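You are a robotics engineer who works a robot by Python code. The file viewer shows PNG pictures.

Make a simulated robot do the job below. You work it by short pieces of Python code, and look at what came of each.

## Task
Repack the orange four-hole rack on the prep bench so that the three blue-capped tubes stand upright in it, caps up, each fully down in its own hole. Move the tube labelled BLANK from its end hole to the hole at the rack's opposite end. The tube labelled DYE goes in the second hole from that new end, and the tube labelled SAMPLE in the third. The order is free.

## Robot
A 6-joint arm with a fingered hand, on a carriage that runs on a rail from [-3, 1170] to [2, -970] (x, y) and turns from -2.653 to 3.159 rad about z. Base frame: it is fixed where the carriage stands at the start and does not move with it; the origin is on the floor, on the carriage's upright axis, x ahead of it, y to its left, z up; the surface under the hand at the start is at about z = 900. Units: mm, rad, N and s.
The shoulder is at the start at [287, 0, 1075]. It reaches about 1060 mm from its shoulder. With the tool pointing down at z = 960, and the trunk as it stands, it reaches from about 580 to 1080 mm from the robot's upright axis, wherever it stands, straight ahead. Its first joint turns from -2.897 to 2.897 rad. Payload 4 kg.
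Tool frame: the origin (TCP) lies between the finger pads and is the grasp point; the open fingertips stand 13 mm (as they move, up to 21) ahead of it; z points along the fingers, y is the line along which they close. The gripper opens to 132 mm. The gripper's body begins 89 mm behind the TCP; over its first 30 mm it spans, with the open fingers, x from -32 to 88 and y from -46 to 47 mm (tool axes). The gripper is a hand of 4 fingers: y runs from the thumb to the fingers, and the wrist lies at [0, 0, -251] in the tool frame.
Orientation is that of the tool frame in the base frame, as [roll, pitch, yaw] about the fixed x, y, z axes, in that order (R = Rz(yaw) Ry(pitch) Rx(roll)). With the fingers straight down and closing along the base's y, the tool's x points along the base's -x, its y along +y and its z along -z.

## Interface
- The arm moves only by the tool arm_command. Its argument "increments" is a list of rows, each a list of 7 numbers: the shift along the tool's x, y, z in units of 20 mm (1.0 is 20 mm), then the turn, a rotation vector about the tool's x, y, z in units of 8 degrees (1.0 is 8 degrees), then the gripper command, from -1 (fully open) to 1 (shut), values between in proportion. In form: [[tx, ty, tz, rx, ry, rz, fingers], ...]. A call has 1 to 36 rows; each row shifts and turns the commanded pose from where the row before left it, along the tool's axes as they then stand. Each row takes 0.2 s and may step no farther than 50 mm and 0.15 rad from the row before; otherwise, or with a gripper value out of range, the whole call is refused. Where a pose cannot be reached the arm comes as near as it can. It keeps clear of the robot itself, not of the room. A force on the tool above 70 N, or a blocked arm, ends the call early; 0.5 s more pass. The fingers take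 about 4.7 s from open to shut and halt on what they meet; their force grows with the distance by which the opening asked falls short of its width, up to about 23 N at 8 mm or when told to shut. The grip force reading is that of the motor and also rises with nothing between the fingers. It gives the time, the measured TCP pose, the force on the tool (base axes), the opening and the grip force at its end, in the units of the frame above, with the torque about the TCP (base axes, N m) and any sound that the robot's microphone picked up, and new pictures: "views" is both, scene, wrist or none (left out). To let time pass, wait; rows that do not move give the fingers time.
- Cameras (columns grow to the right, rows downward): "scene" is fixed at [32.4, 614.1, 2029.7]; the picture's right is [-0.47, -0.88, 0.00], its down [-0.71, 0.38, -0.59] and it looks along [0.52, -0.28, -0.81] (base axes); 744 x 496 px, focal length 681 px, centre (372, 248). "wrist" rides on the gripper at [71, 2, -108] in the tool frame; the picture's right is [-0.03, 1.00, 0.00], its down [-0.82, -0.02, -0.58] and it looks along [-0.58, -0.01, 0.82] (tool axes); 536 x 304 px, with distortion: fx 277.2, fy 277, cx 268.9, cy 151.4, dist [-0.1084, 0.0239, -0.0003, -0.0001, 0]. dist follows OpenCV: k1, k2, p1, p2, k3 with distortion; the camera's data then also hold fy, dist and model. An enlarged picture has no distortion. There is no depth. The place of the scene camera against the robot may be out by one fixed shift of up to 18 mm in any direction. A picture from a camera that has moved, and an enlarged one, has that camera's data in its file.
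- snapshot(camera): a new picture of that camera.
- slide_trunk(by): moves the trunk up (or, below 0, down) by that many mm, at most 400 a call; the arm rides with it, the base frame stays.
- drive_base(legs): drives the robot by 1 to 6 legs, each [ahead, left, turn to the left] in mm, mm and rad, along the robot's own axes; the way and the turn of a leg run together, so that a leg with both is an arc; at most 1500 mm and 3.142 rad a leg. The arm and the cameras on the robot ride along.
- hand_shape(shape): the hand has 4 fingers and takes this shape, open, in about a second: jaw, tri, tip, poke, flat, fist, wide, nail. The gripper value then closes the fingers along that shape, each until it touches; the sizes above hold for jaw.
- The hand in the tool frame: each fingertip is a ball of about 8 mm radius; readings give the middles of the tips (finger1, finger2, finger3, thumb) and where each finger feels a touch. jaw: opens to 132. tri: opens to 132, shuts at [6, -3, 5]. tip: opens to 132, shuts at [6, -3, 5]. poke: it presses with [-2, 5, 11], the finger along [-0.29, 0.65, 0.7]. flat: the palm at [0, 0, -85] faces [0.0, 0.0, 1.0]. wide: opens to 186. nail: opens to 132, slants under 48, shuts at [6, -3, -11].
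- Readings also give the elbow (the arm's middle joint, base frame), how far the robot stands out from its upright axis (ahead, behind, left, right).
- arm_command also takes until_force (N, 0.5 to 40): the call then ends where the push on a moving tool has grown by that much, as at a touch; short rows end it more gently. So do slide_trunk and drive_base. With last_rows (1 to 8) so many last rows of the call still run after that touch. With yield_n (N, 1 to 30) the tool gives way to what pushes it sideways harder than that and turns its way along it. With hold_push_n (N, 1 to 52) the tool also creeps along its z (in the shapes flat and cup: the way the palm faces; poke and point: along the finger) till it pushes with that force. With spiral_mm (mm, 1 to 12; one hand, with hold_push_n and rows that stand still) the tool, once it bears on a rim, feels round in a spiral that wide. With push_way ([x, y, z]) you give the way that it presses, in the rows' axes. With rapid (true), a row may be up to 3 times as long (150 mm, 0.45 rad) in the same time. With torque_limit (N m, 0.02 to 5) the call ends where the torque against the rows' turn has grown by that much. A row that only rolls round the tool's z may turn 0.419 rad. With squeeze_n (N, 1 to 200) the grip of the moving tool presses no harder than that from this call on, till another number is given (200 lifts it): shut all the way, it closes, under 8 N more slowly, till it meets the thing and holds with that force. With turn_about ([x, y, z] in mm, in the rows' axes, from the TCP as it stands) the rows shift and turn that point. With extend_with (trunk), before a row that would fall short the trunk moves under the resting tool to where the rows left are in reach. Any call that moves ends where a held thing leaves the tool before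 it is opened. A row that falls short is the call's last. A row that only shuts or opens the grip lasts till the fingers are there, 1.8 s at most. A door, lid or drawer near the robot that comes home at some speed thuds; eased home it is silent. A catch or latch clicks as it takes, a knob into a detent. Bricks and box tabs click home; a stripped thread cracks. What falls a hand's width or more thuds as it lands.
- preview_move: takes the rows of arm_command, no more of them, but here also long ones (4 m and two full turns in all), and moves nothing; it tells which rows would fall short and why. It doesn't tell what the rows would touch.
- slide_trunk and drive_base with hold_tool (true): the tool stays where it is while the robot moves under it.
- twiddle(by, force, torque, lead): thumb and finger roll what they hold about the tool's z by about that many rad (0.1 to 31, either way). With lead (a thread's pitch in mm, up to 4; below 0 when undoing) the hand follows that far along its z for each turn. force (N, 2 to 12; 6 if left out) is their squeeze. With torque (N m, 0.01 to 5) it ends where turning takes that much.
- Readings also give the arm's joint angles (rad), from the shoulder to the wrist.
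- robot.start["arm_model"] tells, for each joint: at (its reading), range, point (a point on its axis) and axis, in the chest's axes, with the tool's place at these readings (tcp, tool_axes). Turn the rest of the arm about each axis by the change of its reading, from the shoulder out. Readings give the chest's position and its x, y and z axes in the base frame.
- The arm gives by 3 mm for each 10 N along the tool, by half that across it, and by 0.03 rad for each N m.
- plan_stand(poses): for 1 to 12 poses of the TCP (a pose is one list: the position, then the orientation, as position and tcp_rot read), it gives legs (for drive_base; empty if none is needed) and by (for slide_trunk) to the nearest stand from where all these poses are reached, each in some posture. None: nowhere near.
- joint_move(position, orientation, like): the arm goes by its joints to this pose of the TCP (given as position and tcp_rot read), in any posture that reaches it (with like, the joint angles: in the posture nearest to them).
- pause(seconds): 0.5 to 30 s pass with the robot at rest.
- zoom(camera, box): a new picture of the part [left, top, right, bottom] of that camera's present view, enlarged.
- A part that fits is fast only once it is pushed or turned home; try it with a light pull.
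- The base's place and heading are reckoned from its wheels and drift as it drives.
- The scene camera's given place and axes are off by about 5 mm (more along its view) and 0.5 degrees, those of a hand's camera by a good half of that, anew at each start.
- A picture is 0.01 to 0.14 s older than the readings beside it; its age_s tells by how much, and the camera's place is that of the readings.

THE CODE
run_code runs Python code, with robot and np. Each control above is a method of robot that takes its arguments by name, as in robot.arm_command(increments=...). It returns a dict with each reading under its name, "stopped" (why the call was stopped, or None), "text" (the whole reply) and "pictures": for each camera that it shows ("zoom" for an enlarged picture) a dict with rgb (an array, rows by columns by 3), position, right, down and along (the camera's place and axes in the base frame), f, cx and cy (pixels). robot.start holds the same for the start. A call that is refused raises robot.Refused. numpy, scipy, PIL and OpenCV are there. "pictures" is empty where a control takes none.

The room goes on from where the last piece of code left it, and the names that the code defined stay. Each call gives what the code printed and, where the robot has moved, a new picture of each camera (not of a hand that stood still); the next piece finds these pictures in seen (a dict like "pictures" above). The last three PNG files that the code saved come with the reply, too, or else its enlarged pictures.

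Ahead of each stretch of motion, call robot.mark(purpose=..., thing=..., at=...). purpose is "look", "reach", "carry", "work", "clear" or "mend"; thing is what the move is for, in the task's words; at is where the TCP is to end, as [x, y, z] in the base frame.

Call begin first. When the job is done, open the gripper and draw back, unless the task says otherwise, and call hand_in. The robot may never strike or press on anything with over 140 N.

Request:
begin()

```text
The code runs in /workdir/runs/start0.
time: 0.0
position: [725.1, -184.3, 1121.5]
tcp_rot: [3.141, 0.0, -3.141]
wrist_force: [0.1, -0.1, 0.0]
torque: [-0.02, 0.02, 0.02]
gripper_width: 131.9
finger_force: 0.0
shape: jaw
fingertips: [[17.8, 73.3, 5.5], [-17.8, 73.7, 4.7], [-18.5, -74.0, 5.1], [17.9, -74.2, 5.1]]
joint angles: [0.396, 0.178, 0.0, 1.801, 0.0, 1.162, -1.967]
elbow: [392.6, -45.1, 1486.2]
trunk travel left (down, up): [-391.0, 237.0]
robot x, y, heading: [-0.4, 0.2, 0.002]
stands out: [781.0, 300.0, 1400.0, 1200.0]
chest position: [287.2, -0.1, 1076.0]
chest axes: [[1.0, 0.0, 0.0], [0.0, 1.0, 0.0], [0.0, 0.0, 1.0]]
at 0 s; pictures: scene, wrist
```

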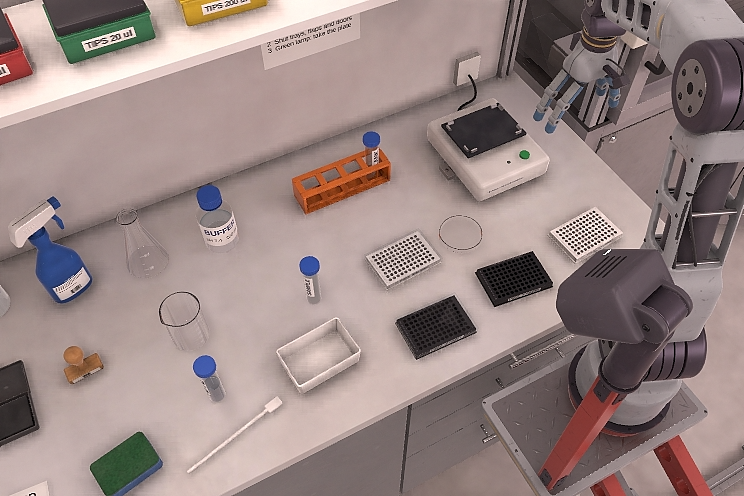

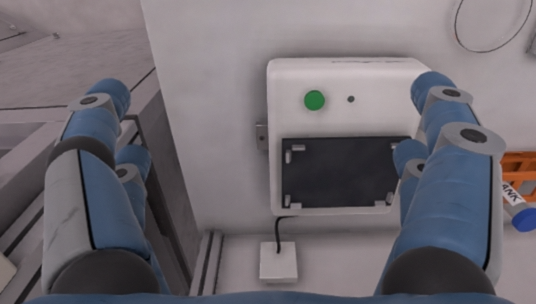

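```python
print(robot.start['text'])
print(robot.start['arm_model'])
for k,v in robot.start['pictures'].items():
    print(k,{a:b for a,b in v.items() if a!='rgb'})
z1=robot.zoom(camera='scene',box=[280,120,404,220])
z2=robot.zoom(camera='scene',box=[270,240,350,320])
z3=robot.zoom(camera='scene',box=[170,340,250,420])
print(z1['text'])
print({a:b for a,b in z1['pictures']['zoom'].items() if a!='rgb'})
```

```text
time: 0.0
position: [725.1, -184.3, 1121.5]
tcp_rot: [3.141, 0.0, -3.141]
wrist_force: [0.1, -0.1, 0.0]
torque: [-0.02, 0.02, 0.02]
gripper_width: 131.9
finger_force: 0.0
shape: jaw
fingertips: [[17.8, 73.3, 5.5], [-17.8, 73.7, 4.7], [-18.5, -74.0, 5.1], [17.9, -74.2, 5.1]]
joint angles: [0.396, 0.178, 0.0, 1.801, 0.0, 1.162, -1.967]
elbow: [392.6, -45.1, 1486.2]
trunk travel left (down, up): [-391.0, 237.0]
robot x, y, heading: [-0.4, 0.2, 0.002]
stands out: [781.0, 300.0, 1400.0, 1200.0]
chest position: [287.2, -0.1, 1076.0]
chest axes: [[1.0, 0.0, 0.0], [0.0, 1.0, 0.0], [0.0, 0.0, 1.0]]
{'at': [0.39689, 0.17733, 0.0, 1.80188, -0.00017, 1.16239, -1.96768], 'range': [[-2.86234, 2.86234], [-1.46608, 2.05949], [0.0, 0.0], [0.03491, 2.56563], [-2.86234, 2.86234], [-2.00713, 2.00713], [-3.00197, 3.00197]], 'point': [[0.0, 0.0, -162.5], [0.0, 0.0, 0.0], [20.7, -8.7, 125.2], [105.3, -44.1, 410.3], [221.8, -93.0, 399.3], [438.2, -183.6, 297.7], [438.2, -183.7, 227.7]], 'axis': [[0.0, 0.0, -1.0], [0.3865, 0.9223, 0.0], [0.0, 0.0, 0.0], [0.3865, 0.9223, 0.0], [0.8465, -0.3547, -0.3971], [0.3864, 0.9223, -0.0001], [0.0001, -0.0001, -1.0]], 'slides': [False, False, False, False, False, False, False], 'tcp': [438.3, -183.7, 46.4], 'tool_axes': [[-1.0, -0.0001, -0.0001], [-0.0001, 1.0, -0.0001], [0.0001, -0.0001, -1.0]]}
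scene {'position': array([  32.4,  614.1, 2029.7]), 'right': array([-0.4686, -0.8834,  0.    ]), 'down': array([-0.7144,  0.379 , -0.5882]), 'along': array([ 0.5196, -0.2757, -0.8087]), 'f': 681.4, 'cx': 372.0, 'cy': 248.0, 'age_s': 0.08}
wrist {'position': array([ 655. , -181.7, 1230.8]), 'right': array([ 0.0263,  0.9997, -0.0016]), 'down': array([ 0.8161, -0.0205,  0.5775]), 'along': array([ 0.5773, -0.0165, -0.8164]), 'f': 277.2, 'cx': 268.9, 'cy': 151.4, 'fy': 277.0, 'dist': array([-1.084e-01,  2.390e-02, -3.000e-04, -1.000e-04,  0.000e+00]), 'model': 'radial', 'age_s': 0.095}
4.96 times; it has an f, cx and cy of its own
{'position': array([  32.4,  614.1, 2029.7]), 'right': array([-0.4686, -0.8834,  0.    ]), 'down': array([-0.7144,  0.379 , -0.5882]), 'along': array([ 0.5196, -0.2757, -0.8087]), 'f': 3379.6, 'cx': 520.8, 'cy': 634.9, 'age_s': 0.08}
at 0 s; pictures: 002_zoom.png, 003_zoom.png, 004_zoom.png
```

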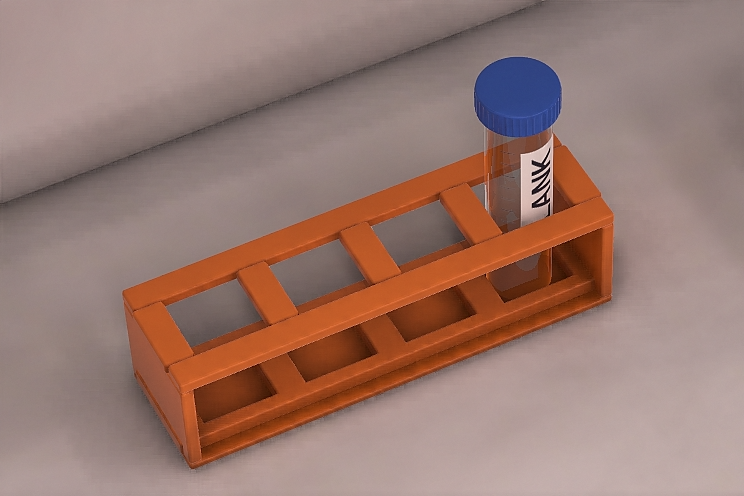

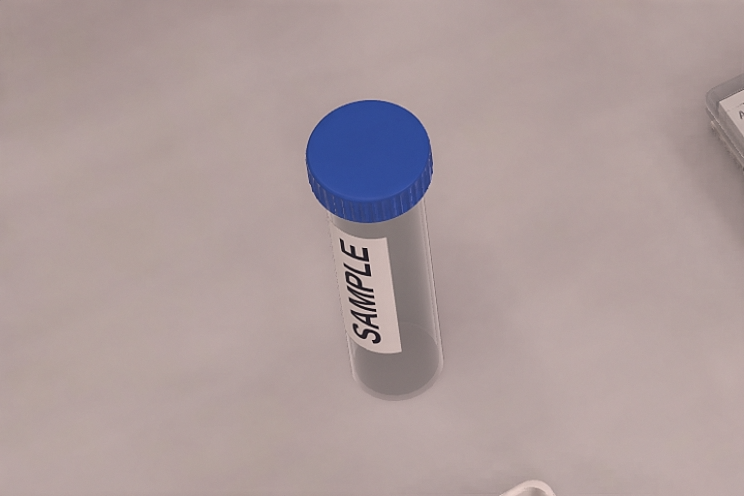

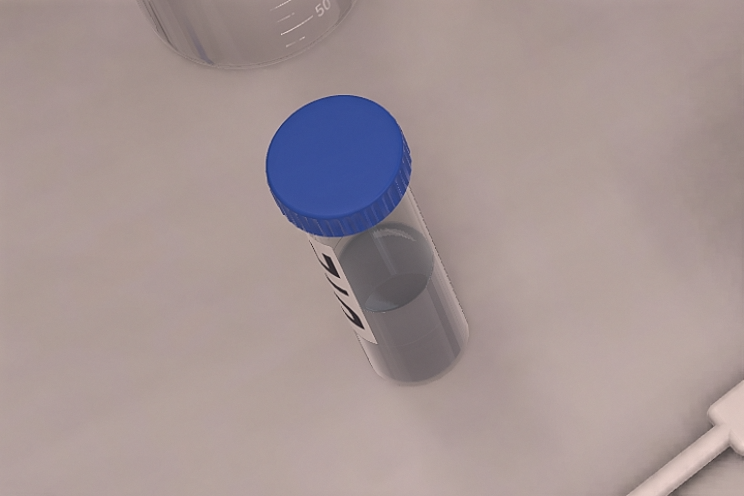

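```python
import cv2
from scipy.spatial.transform import Rotation as Rot
from scipy.optimize import least_squares
from PIL import Image
np.set_printoptions(precision=2,suppress=True,linewidth=160)
def ray(c,u,v):
    if 'dist' in c and c['dist'] is not None:
        K=np.array([[c['f'],0,c['cx']],[0,c.get('fy',c['f']),c['cy']],[0,0,1]])
        p=cv2.undistortPoints(np.array([[[u,v]]],float),K,np.array(c['dist'])).ravel()
    else:
        p=[(u-c['cx'])/c['f'],(v-c['cy'])/c['f']]
    d=np.array(c['right'])*p[0]+np.array(c['down'])*p[1]+np.array(c['along'])
    return d/np.linalg.norm(d)
def onz(c,u,v,z):
    d=ray(c,u,v);o=np.array(c['position']);return o+d*(z-o[2])/d[2]
def proj(c,P):
    P=np.atleast_2d(P)-np.array(c['position'])
    x=P@np.array(c['right']);y=P@np.array(c['down']);z=P@np.array(c['along'])
    x=x/z;y=y/z
    if 'dist' in c and c['dist'] is not None:
        k1,k2,p1,p2,k3=c['dist'];r=x*x+y*y;s=1+k1*r+k2*r*r+k3*r**3
        x,y=x*s+2*p1*x*y+p2*(r+2*x*x),y*s+p1*(r+2*y*y)+2*p2*x*y
    return np.c_[c['cx']+c['f']*x,c['cy']+c.get('fy',c['f'])*y]
Z1,Z2,Z3=[z['pictures']['zoom'] for z in (z1,z2,z3)]
S0=robot.start['pictures']['scene'];W0=robot.start['pictures']['wrist']
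def vert(c,base,top):
    b=onz(c,*base,900)
    d=ray(c,*top);o=c['position']
    t=np.dot(b[:2]-o[:2],d[:2])/np.dot(d[:2],d[:2])
    return b,o+t*d
print('sample',vert(Z2,(397,362),(369,150)))
print('dye',vert(Z3,(418,339),(336,158)))
print('rack near-left',vert(Z1,(191,468),(178,385)))
print('rack near-right',vert(Z1,(611,299),(614,213)))
print('rack far-left',vert(Z1,(135,378),(123,292)))
for zz in (955,960,965):
  print(zz,[onz(Z1,*p,zz) for p in [(178,385),(614,213),(123,292),(556,137)]])
for zz in (1010,1020):print(onz(Z1,518,86,zz))
print(robot.zoom(camera='wrist',box=[436,120,536,240])['text'])
z4=robot.zoom(camera='scene',box=[240,0,400,90])
z5=robot.zoom(camera='scene',box=[150,80,530,380])
```

```text
sample (array([704.01, 385.4 , 900.  ]), array([ 704.05,  385.52, 1016.94]))
dye (array([602.64, 621.71, 900.  ]), array([ 602.63,  622.13, 1015.72]))
rack near-left (array([902.67, 312.41, 900.  ]), array([903.02, 313.41, 955.11]))
rack near-right (array([902.89, 106.73, 900.  ]), array([902.84, 106.65, 955.6 ]))
rack far-left (array([960.13, 312.94, 900.  ]), array([960.1 , 312.86, 956.12]))
955 [array([903.1 , 313.38, 955.  ]), array([903.33, 106.36, 955.  ]), array([961.07, 312.54, 955.  ]), array([955.17, 106.94, 955.  ])]
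960 [array([899.05, 314.78, 960.  ]), array([899.28, 108.73, 960.  ]), array([956.75, 313.95, 960.  ]), array([950.88, 109.3 , 960.  ])]
965 [array([895.  , 316.18, 965.  ]), array([895.23, 111.09, 965.  ]), array([952.43, 315.35, 965.  ]), array([946.58, 111.66, 965.  ])]
[ 941.79  132.93 1010.  ]
[ 932.87  137.65 1020.  ]
2.30 times; it has an f, cx and cy of its own
at 0 s; pictures: 005_zoom.png, 006_zoom.png, 007_zoom.png
```

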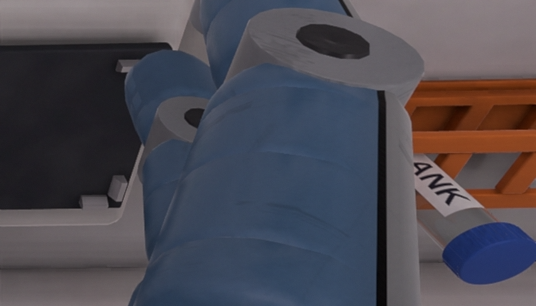

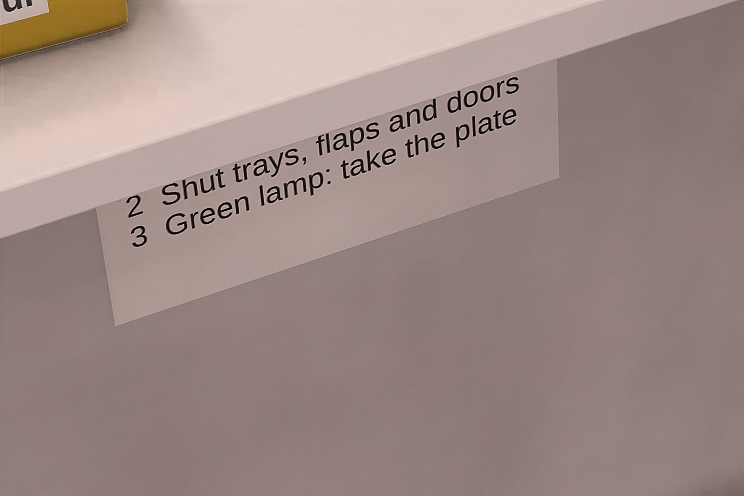

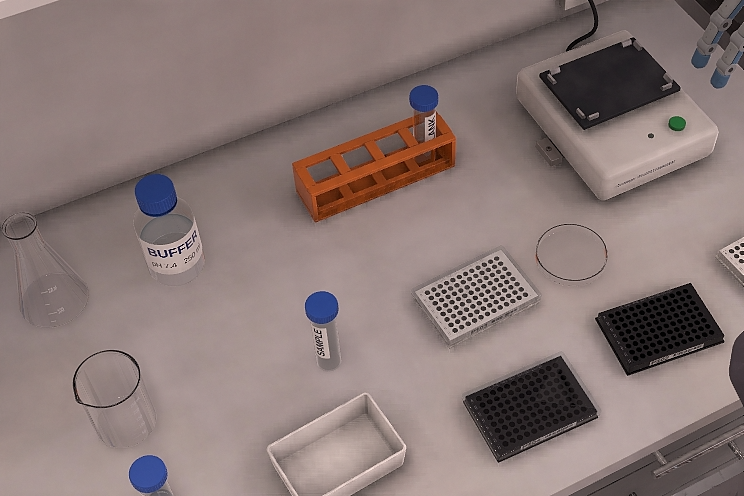

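```python
print('wall base',onz(Z1,0,204,900),onz(Z1,540,2,900))
Z4=z4['pictures']['zoom']
for zz in (1250,1300,1350,1400,1450,1500):
    print(zz,'lower edge',onz(Z4,0,238,zz),onz(Z4,740,2,zz),'upper',onz(Z4,0,190,zz))
Image.fromarray(S0['rgb']).resize((1488,992),Image.LANCZOS).save('s0.png')
a=robot.zoom(camera='scene',box=[400,0,680,187]);Image.fromarray(a['pictures']['zoom']['rgb']).save('a.png');ZA=a['pictures']['zoom']
a=robot.zoom(camera='scene',box=[0,0,300,200]);Image.fromarray(a['pictures']['zoom']['rgb']).save('b.png');ZB=a['pictures']['zoom']
```

```text
wall base [1083.87  324.8   900.  ] [1084.76   45.34  900.  ]
1250 lower edge [1029.29  352.85 1250.  ] [1029.01   26.24 1250.  ] upper [1056.79  342.05 1250.  ]
1300 lower edge [ 965.36  369.6  1300.  ] [ 965.1    63.94 1300.  ] upper [ 991.1   359.49 1300.  ]
1350 lower edge [ 901.43  386.36 1350.  ] [ 901.19  101.64 1350.  ] upper [ 925.41  376.94 1350.  ]
1400 lower edge [ 837.5   403.11 1400.  ] [ 837.28  139.33 1400.  ] upper [ 859.71  394.39 1400.  ]
1450 lower edge [ 773.58  419.86 1450.  ] [ 773.37  177.03 1450.  ] upper [ 794.02  411.83 1450.  ]
1500 lower edge [ 709.65  436.62 1500.  ] [ 709.46  214.73 1500.  ] upper [ 728.33  429.28 1500.  ]
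at 0 s; pictures: s0.png, a.png, b.png
```

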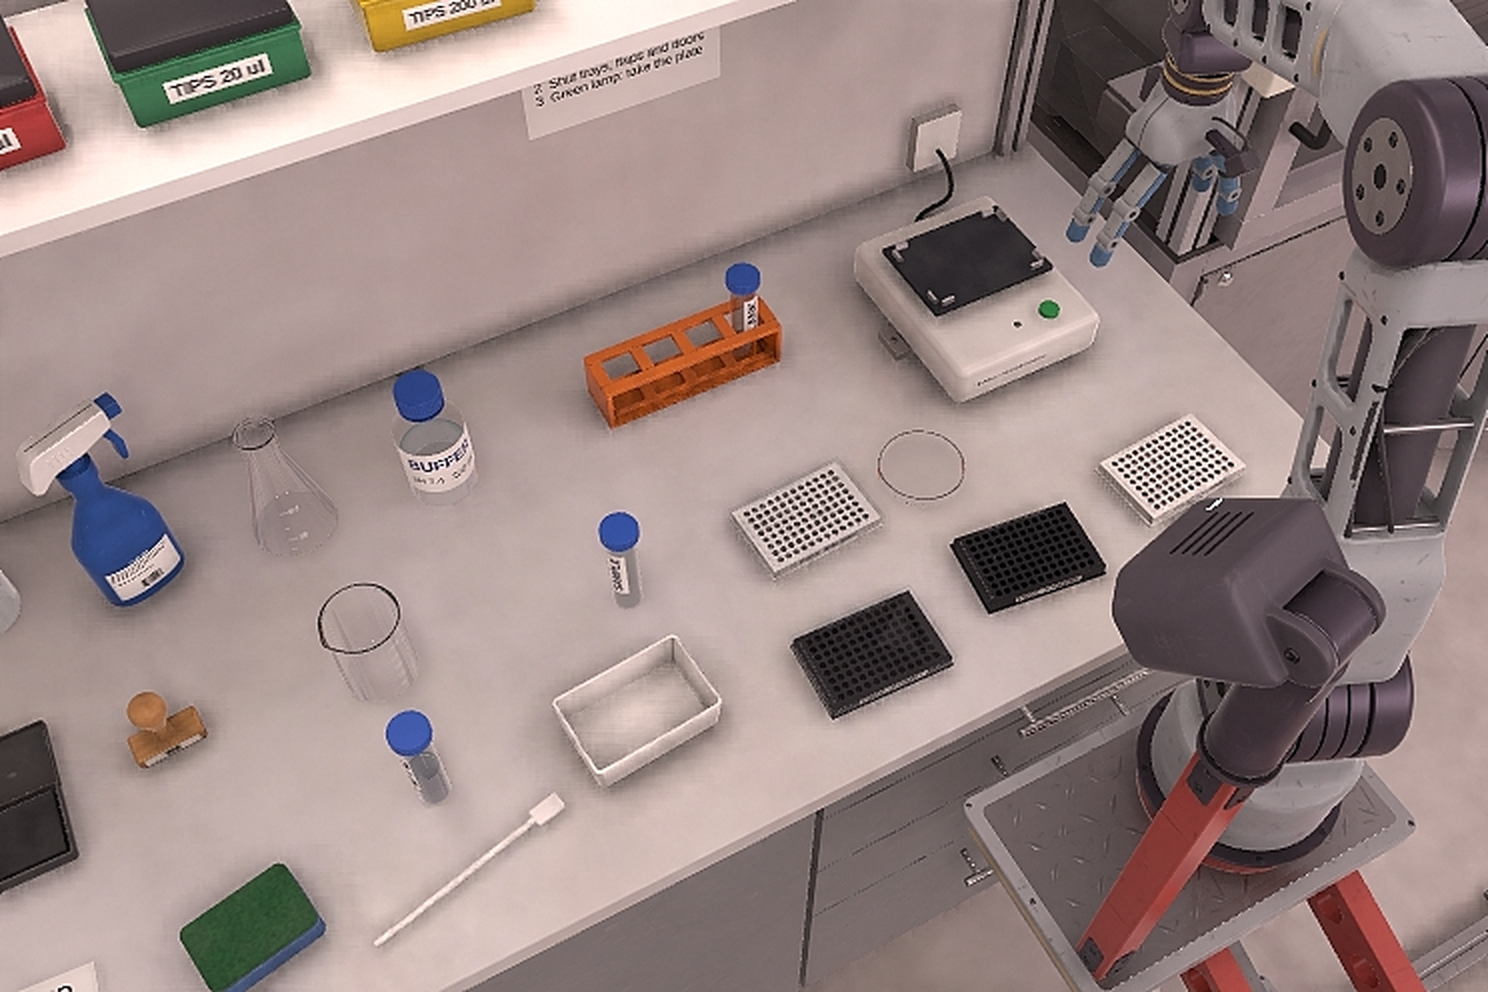

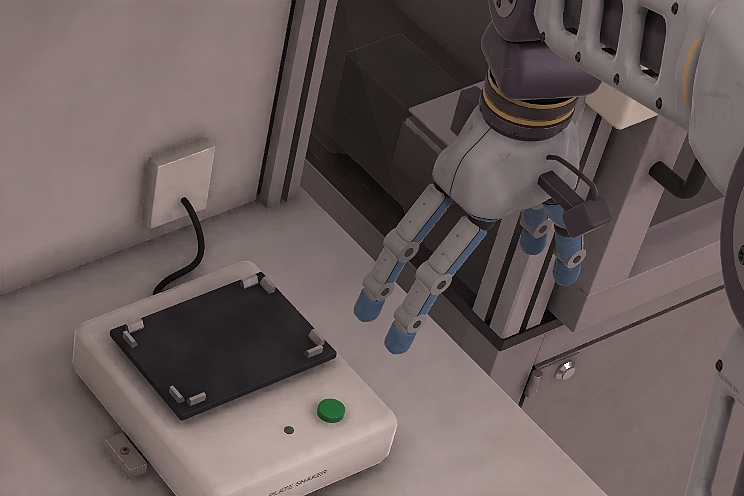

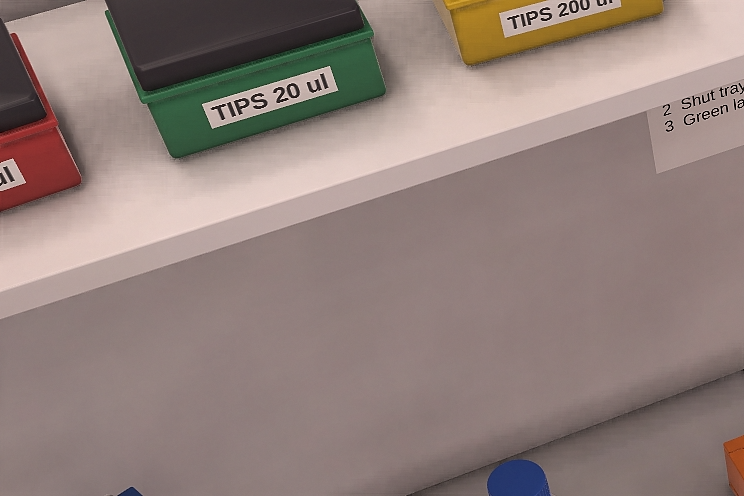

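```python
def onx(c,u,v,x):
    d=ray(c,u,v);o=np.array(c['position']);return o+d*(x-o[0])/d[0]
a=robot.zoom(camera='scene',box=[0,0,90,60]);ZC=a['pictures']['zoom']
print(onx(ZB,10,20,1084),onx(ZB,90,0,1084))
# blank cap by triangulation
def tri(obs):
    A=np.zeros((3,3));b=np.zeros(3)
    for c,u,v in obs:
        d=ray(c,u,v);M=np.eye(3)-np.outer(d,d);A+=M;b+=M@np.array(c['position'])
    P=np.linalg.solve(A,b)
    return P,[np.linalg.norm(np.cross(P-np.array(c['position']),ray(c,u,v))) for c,u,v in obs]
print('button',tri([(ZA,331,409),(W0,314.5,100)]))
print('socket',tri([(ZA,186,201),(W0,278,255)]))
# finger tips in scene
def pose(r): return np.array(r['position'],float),Rot.from_euler('xyz',r['tcp_rot']).as_matrix()
p,R=pose(robot.start)
tips=p+np.array(robot.start['fingertips'])@R.T
print(tips,proj(ZA,tips))
print(robot.start.keys())
```

```text
[1084.    683.86 1412.03] [1084.    636.61 1410.89]
button (array([ 769.39, -140.96,  984.36]), [np.float64(0.02601157368431441), np.float64(0.026011573684402746)])
socket (array([1039.1 , -178.85,  975.91]), [np.float64(2.925824771616644), np.float64(2.9258247716164187)])
[[ 707.26 -111.01 1116.04]
 [ 742.86 -110.59 1116.84]
 [ 743.64 -258.29 1116.36]
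 [ 707.24 -258.51 1116.36]] [[380.97 350.12]
 [351.23 318.7 ]
 [512.5  253.76]
 [544.25 283.25]]
dict_keys(['stopped', 'text', 'time', 'position', 'tcp_rot', 'wrist_force', 'torque', 'gripper_width', 'finger_force', 'shape', 'fingertips', 'joint angles', 'elbow', 'trunk travel left (down, up)', 'robot x, y, heading', 'stands out', 'chest position', 'chest axes', 'pictures', 'arm_model'])
at 0 s; pictures: 010_zoom.png
```

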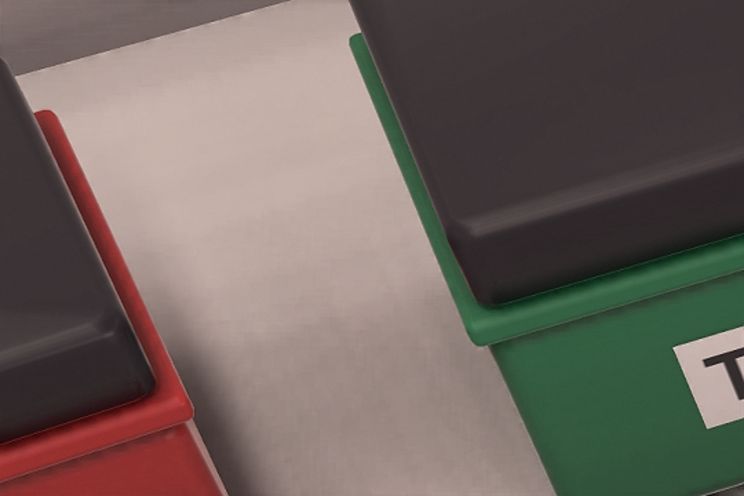

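```python
def zoom(cam,box): return robot.zoom(camera=cam,box=[float(b) for b in box])['pictures']['zoom']
def zoomat(P,w=124,cam='scene',c=None):
    c=c or S0
    u,v=proj(c,P)[0];H,W=c['rgb'].shape[:2];h=w*H/W
    u=np.clip(u,w/2,W-w/2);v=np.clip(v,h/2,H-h/2)
    return zoom(cam,[round(u-w/2),round(v-h/2),round(u+w/2),round(v+h/2)])
def show(c,name,pts=(),lines=(),s=2):
    im=cv2.resize(np.ascontiguousarray(c['rgb']),None,fx=s,fy=s,interpolation=cv2.INTER_CUBIC)
    for L in lines:
        q=(proj(c,L)+.5)*s-.5
        cv2.polylines(im,[np.round(q*16).astype(np.int32)],False,(0,255,0),1,cv2.LINE_AA,4)
    for P in pts:
        q=(proj(c,P)[0]+.5)*s-.5
        cv2.drawMarker(im,(int(round(q[0])),int(round(q[1]))),(255,255,0),cv2.MARKER_CROSS,10,1)
    Image.fromarray(im).save(name)
def circ(P,r,n=(0,0,1)):
    n=np.array(n,float);n/=np.linalg.norm(n);a=np.cross(n,[1,0,0] if abs(n[0])<.9 else [0,1,0]);a/=np.linalg.norm(a);b=np.cross(n,a)
    t=np.linspace(0,2*np.pi,73)[:,None];return np.array(P)+r*(np.cos(t)*a+np.sin(t)*b)
AM=robot.start['arm_model'];ch=np.array(robot.start['chest position'])
ZD=zoom('scene',[515,60,639,143]);show(ZD,'a.png',tips)
ZE=zoom('scene',[560,0,744,123]);off=np.array([-0.5,-14.5,4.7])
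JP=ch+np.array(AM['point'])+off
show(ZE,'b.png',JP,[JP[3:],circ(JP[5],50,AM['axis'][5])])
ZF=zoom('scene',[286,126,398,216]);show(ZF,'c.png')
```

```text
at 0 s; pictures: a.png, b.png, c.png
```

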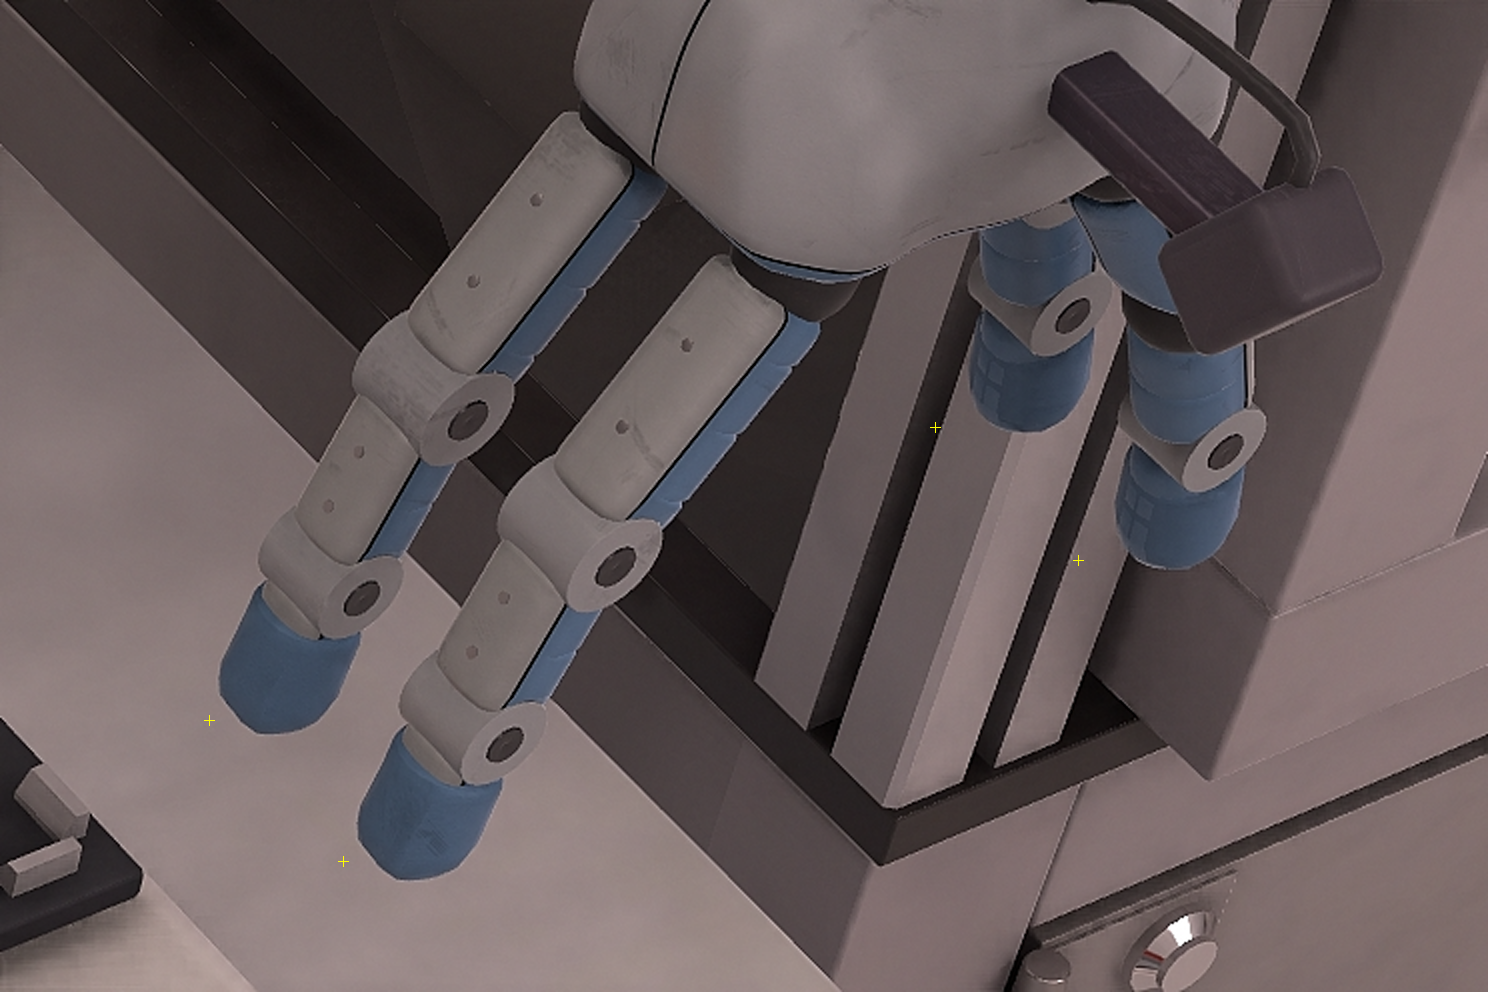

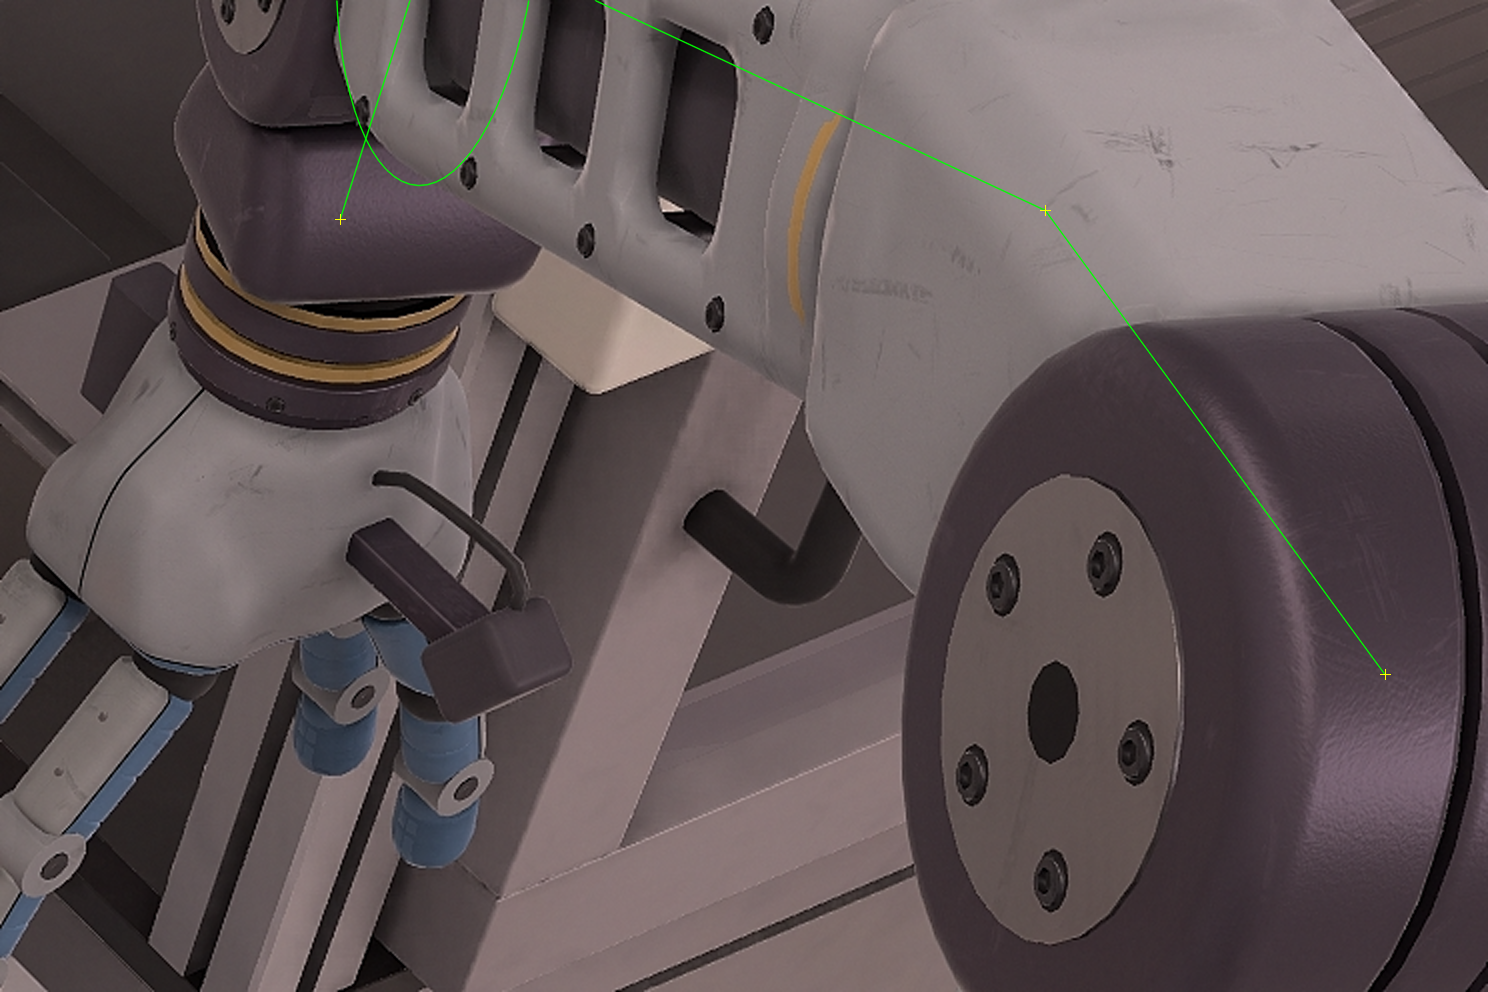

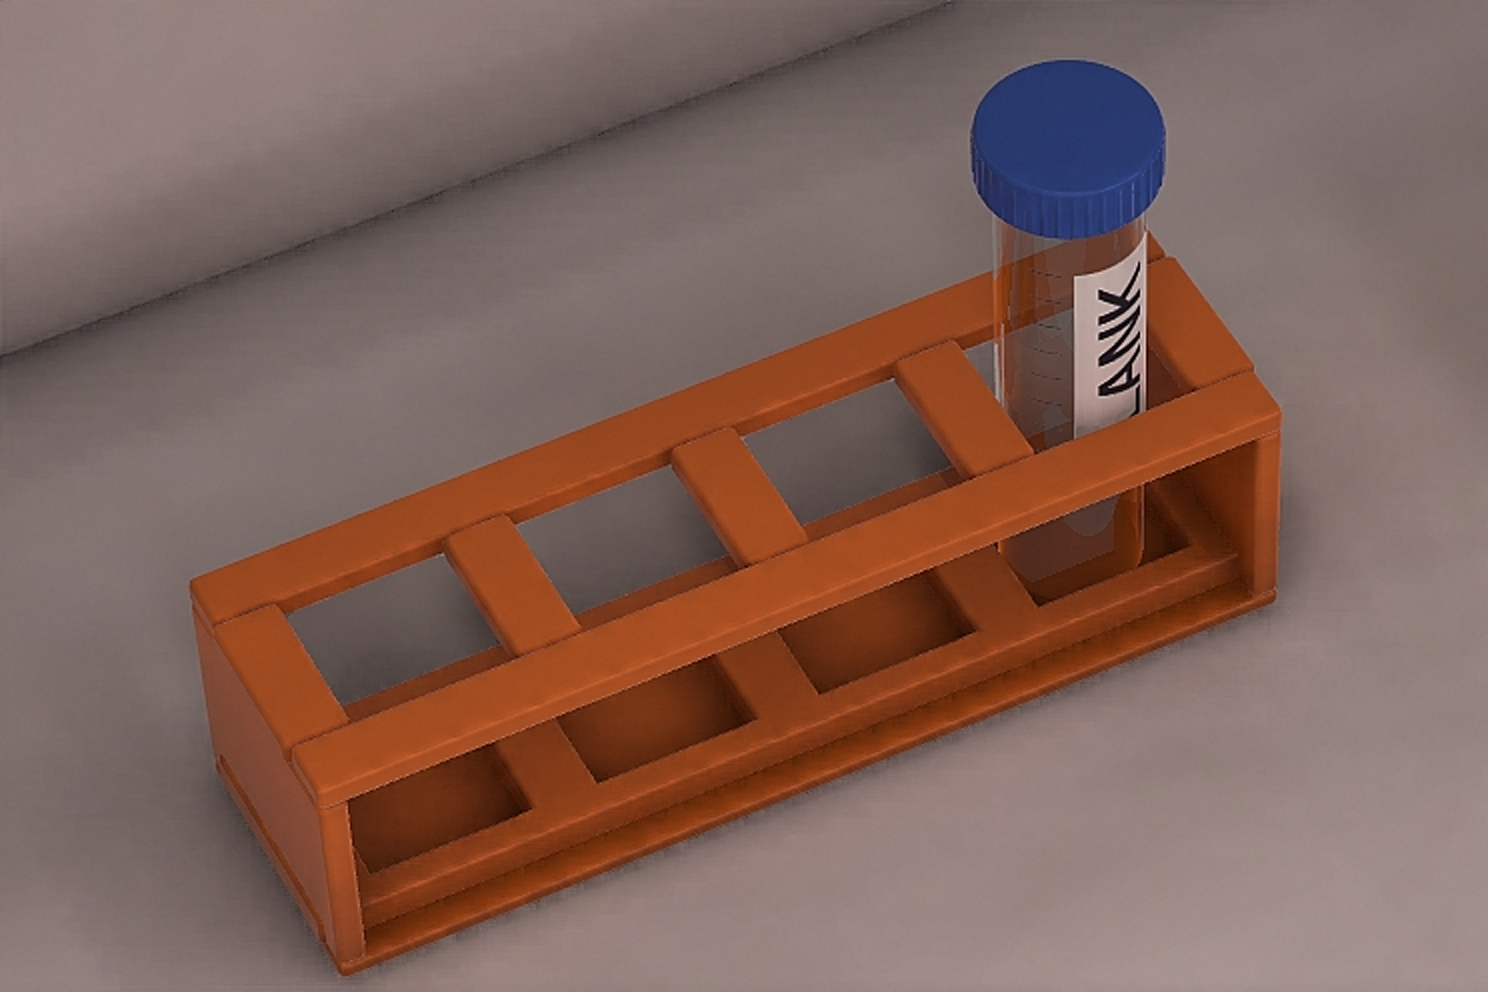

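```python
def h(u,v,s=2): return ((u+.5)/s-.5,(v+.5)/s-.5)
for n,pp in dict(h1=[(277,603),(444,539),(516,655),(350,720)],h2=[(507,514),(672,450),(746,565),(581,628)],h3=[(735,427),(895,363),(972,476),(808,538)],h4=[(955,340),(1198,390),(1034,453)],out=[(190,584),(321,793),(1281,410)]).items():
    print(n,[onz(ZF,*h(*q),955.5)[:2] for q in pp])
for zz in (912,915,918):
    print(zz,[onz(ZF,*h(*q),zz)[:2] for q in [(370,873),(532,809),(598,782),(757,719),(820,694),(977,631),(1038,606),(1191,546)]])
# tube sizes
for c,l,r,P in [(ZF,h(972,135),h(1165,135),[933,137,1019]),(ZF,h(995,300),h(1147,300),[933,137,985]),(Z2,(306,160),(433,155),[704,385,1016]),(Z2,(351,365),(443,358),[704,385,900])]:
    print(np.linalg.norm(ray(c,*l)-ray(c,*r))*np.linalg.norm(np.array(P)-c['position']))
obs=[h(415,825),h(277,680),h(1026,378),h(1172,515)]
for T,o in zip(tips,obs):
    d=ray(ZD,*o);v=T-ZD['position'];print('true - apparent',v-d*(v@d))
# wrist camera check on the tips
W=robot.snapshot(camera='wrist')['pictures']['wrist'];show(W,'a.png',tips,[circ(T,8,T-W['position']) for T in tips],s=3)
ZW=zoom('wrist',[240,40,520,199]);show(ZW,'b.png',s=3)
ZG=zoom('scene',[416,98,566,198]);show(ZG,'c.png')
```

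```text
h1 [array([948.37, 300.27]), array([948.29, 265.2 ]), array([915.16, 265.68]), array([915.15, 300.26])]
h2 [array([948.46, 251.75]), array([948.56, 216.37]), array([915.17, 216.99]), array([915.52, 251.84])]
h3 [array([948.26, 202.9 ]), array([948.81, 167.71]), array([915.3 , 168.18]), array([915.8 , 203.39])]
h4 [array([948.78, 154.52]), array([914.74, 118.83]), array([915.01, 154.8 ])]
out [array([960.57, 312.94]), array([901.35, 312.56]), array([902.52, 107.1 ])]
912 [array([913.75, 300.39]), array([913.65, 265.86]), array([913.82, 251.55]), array([913.77, 217.  ]), array([913.75, 203.18]), array([913.88, 168.35]), array([914.06, 154.63]), array([913.86, 120.24])]
915 [array([911.38, 301.24]), array([911.28, 266.79]), array([911.46, 252.53]), array([911.4 , 218.07]), array([911.39, 204.29]), array([911.52, 169.54]), array([911.69, 155.86]), array([911.49, 121.56])]
918 [array([909.02, 302.08]), array([908.92, 267.73]), array([909.09, 253.5 ]), array([909.04, 219.13]), array([909.02, 205.39]), array([909.15, 170.74]), array([909.32, 157.09]), array([909.13, 122.89])]
36.413037350086654
29.25507857289414
36.89965124823232
28.83549942287307
true - apparent [ 3.22 10.29 -5.96]
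true - apparent [ 2.58 10.18 -6.24]
true - apparent [ 4.41 12.51 -8.79]
true - apparent [ 4.99 12.38 -8.41]
at 0 s; pictures: a.png, b.png, c.png
```

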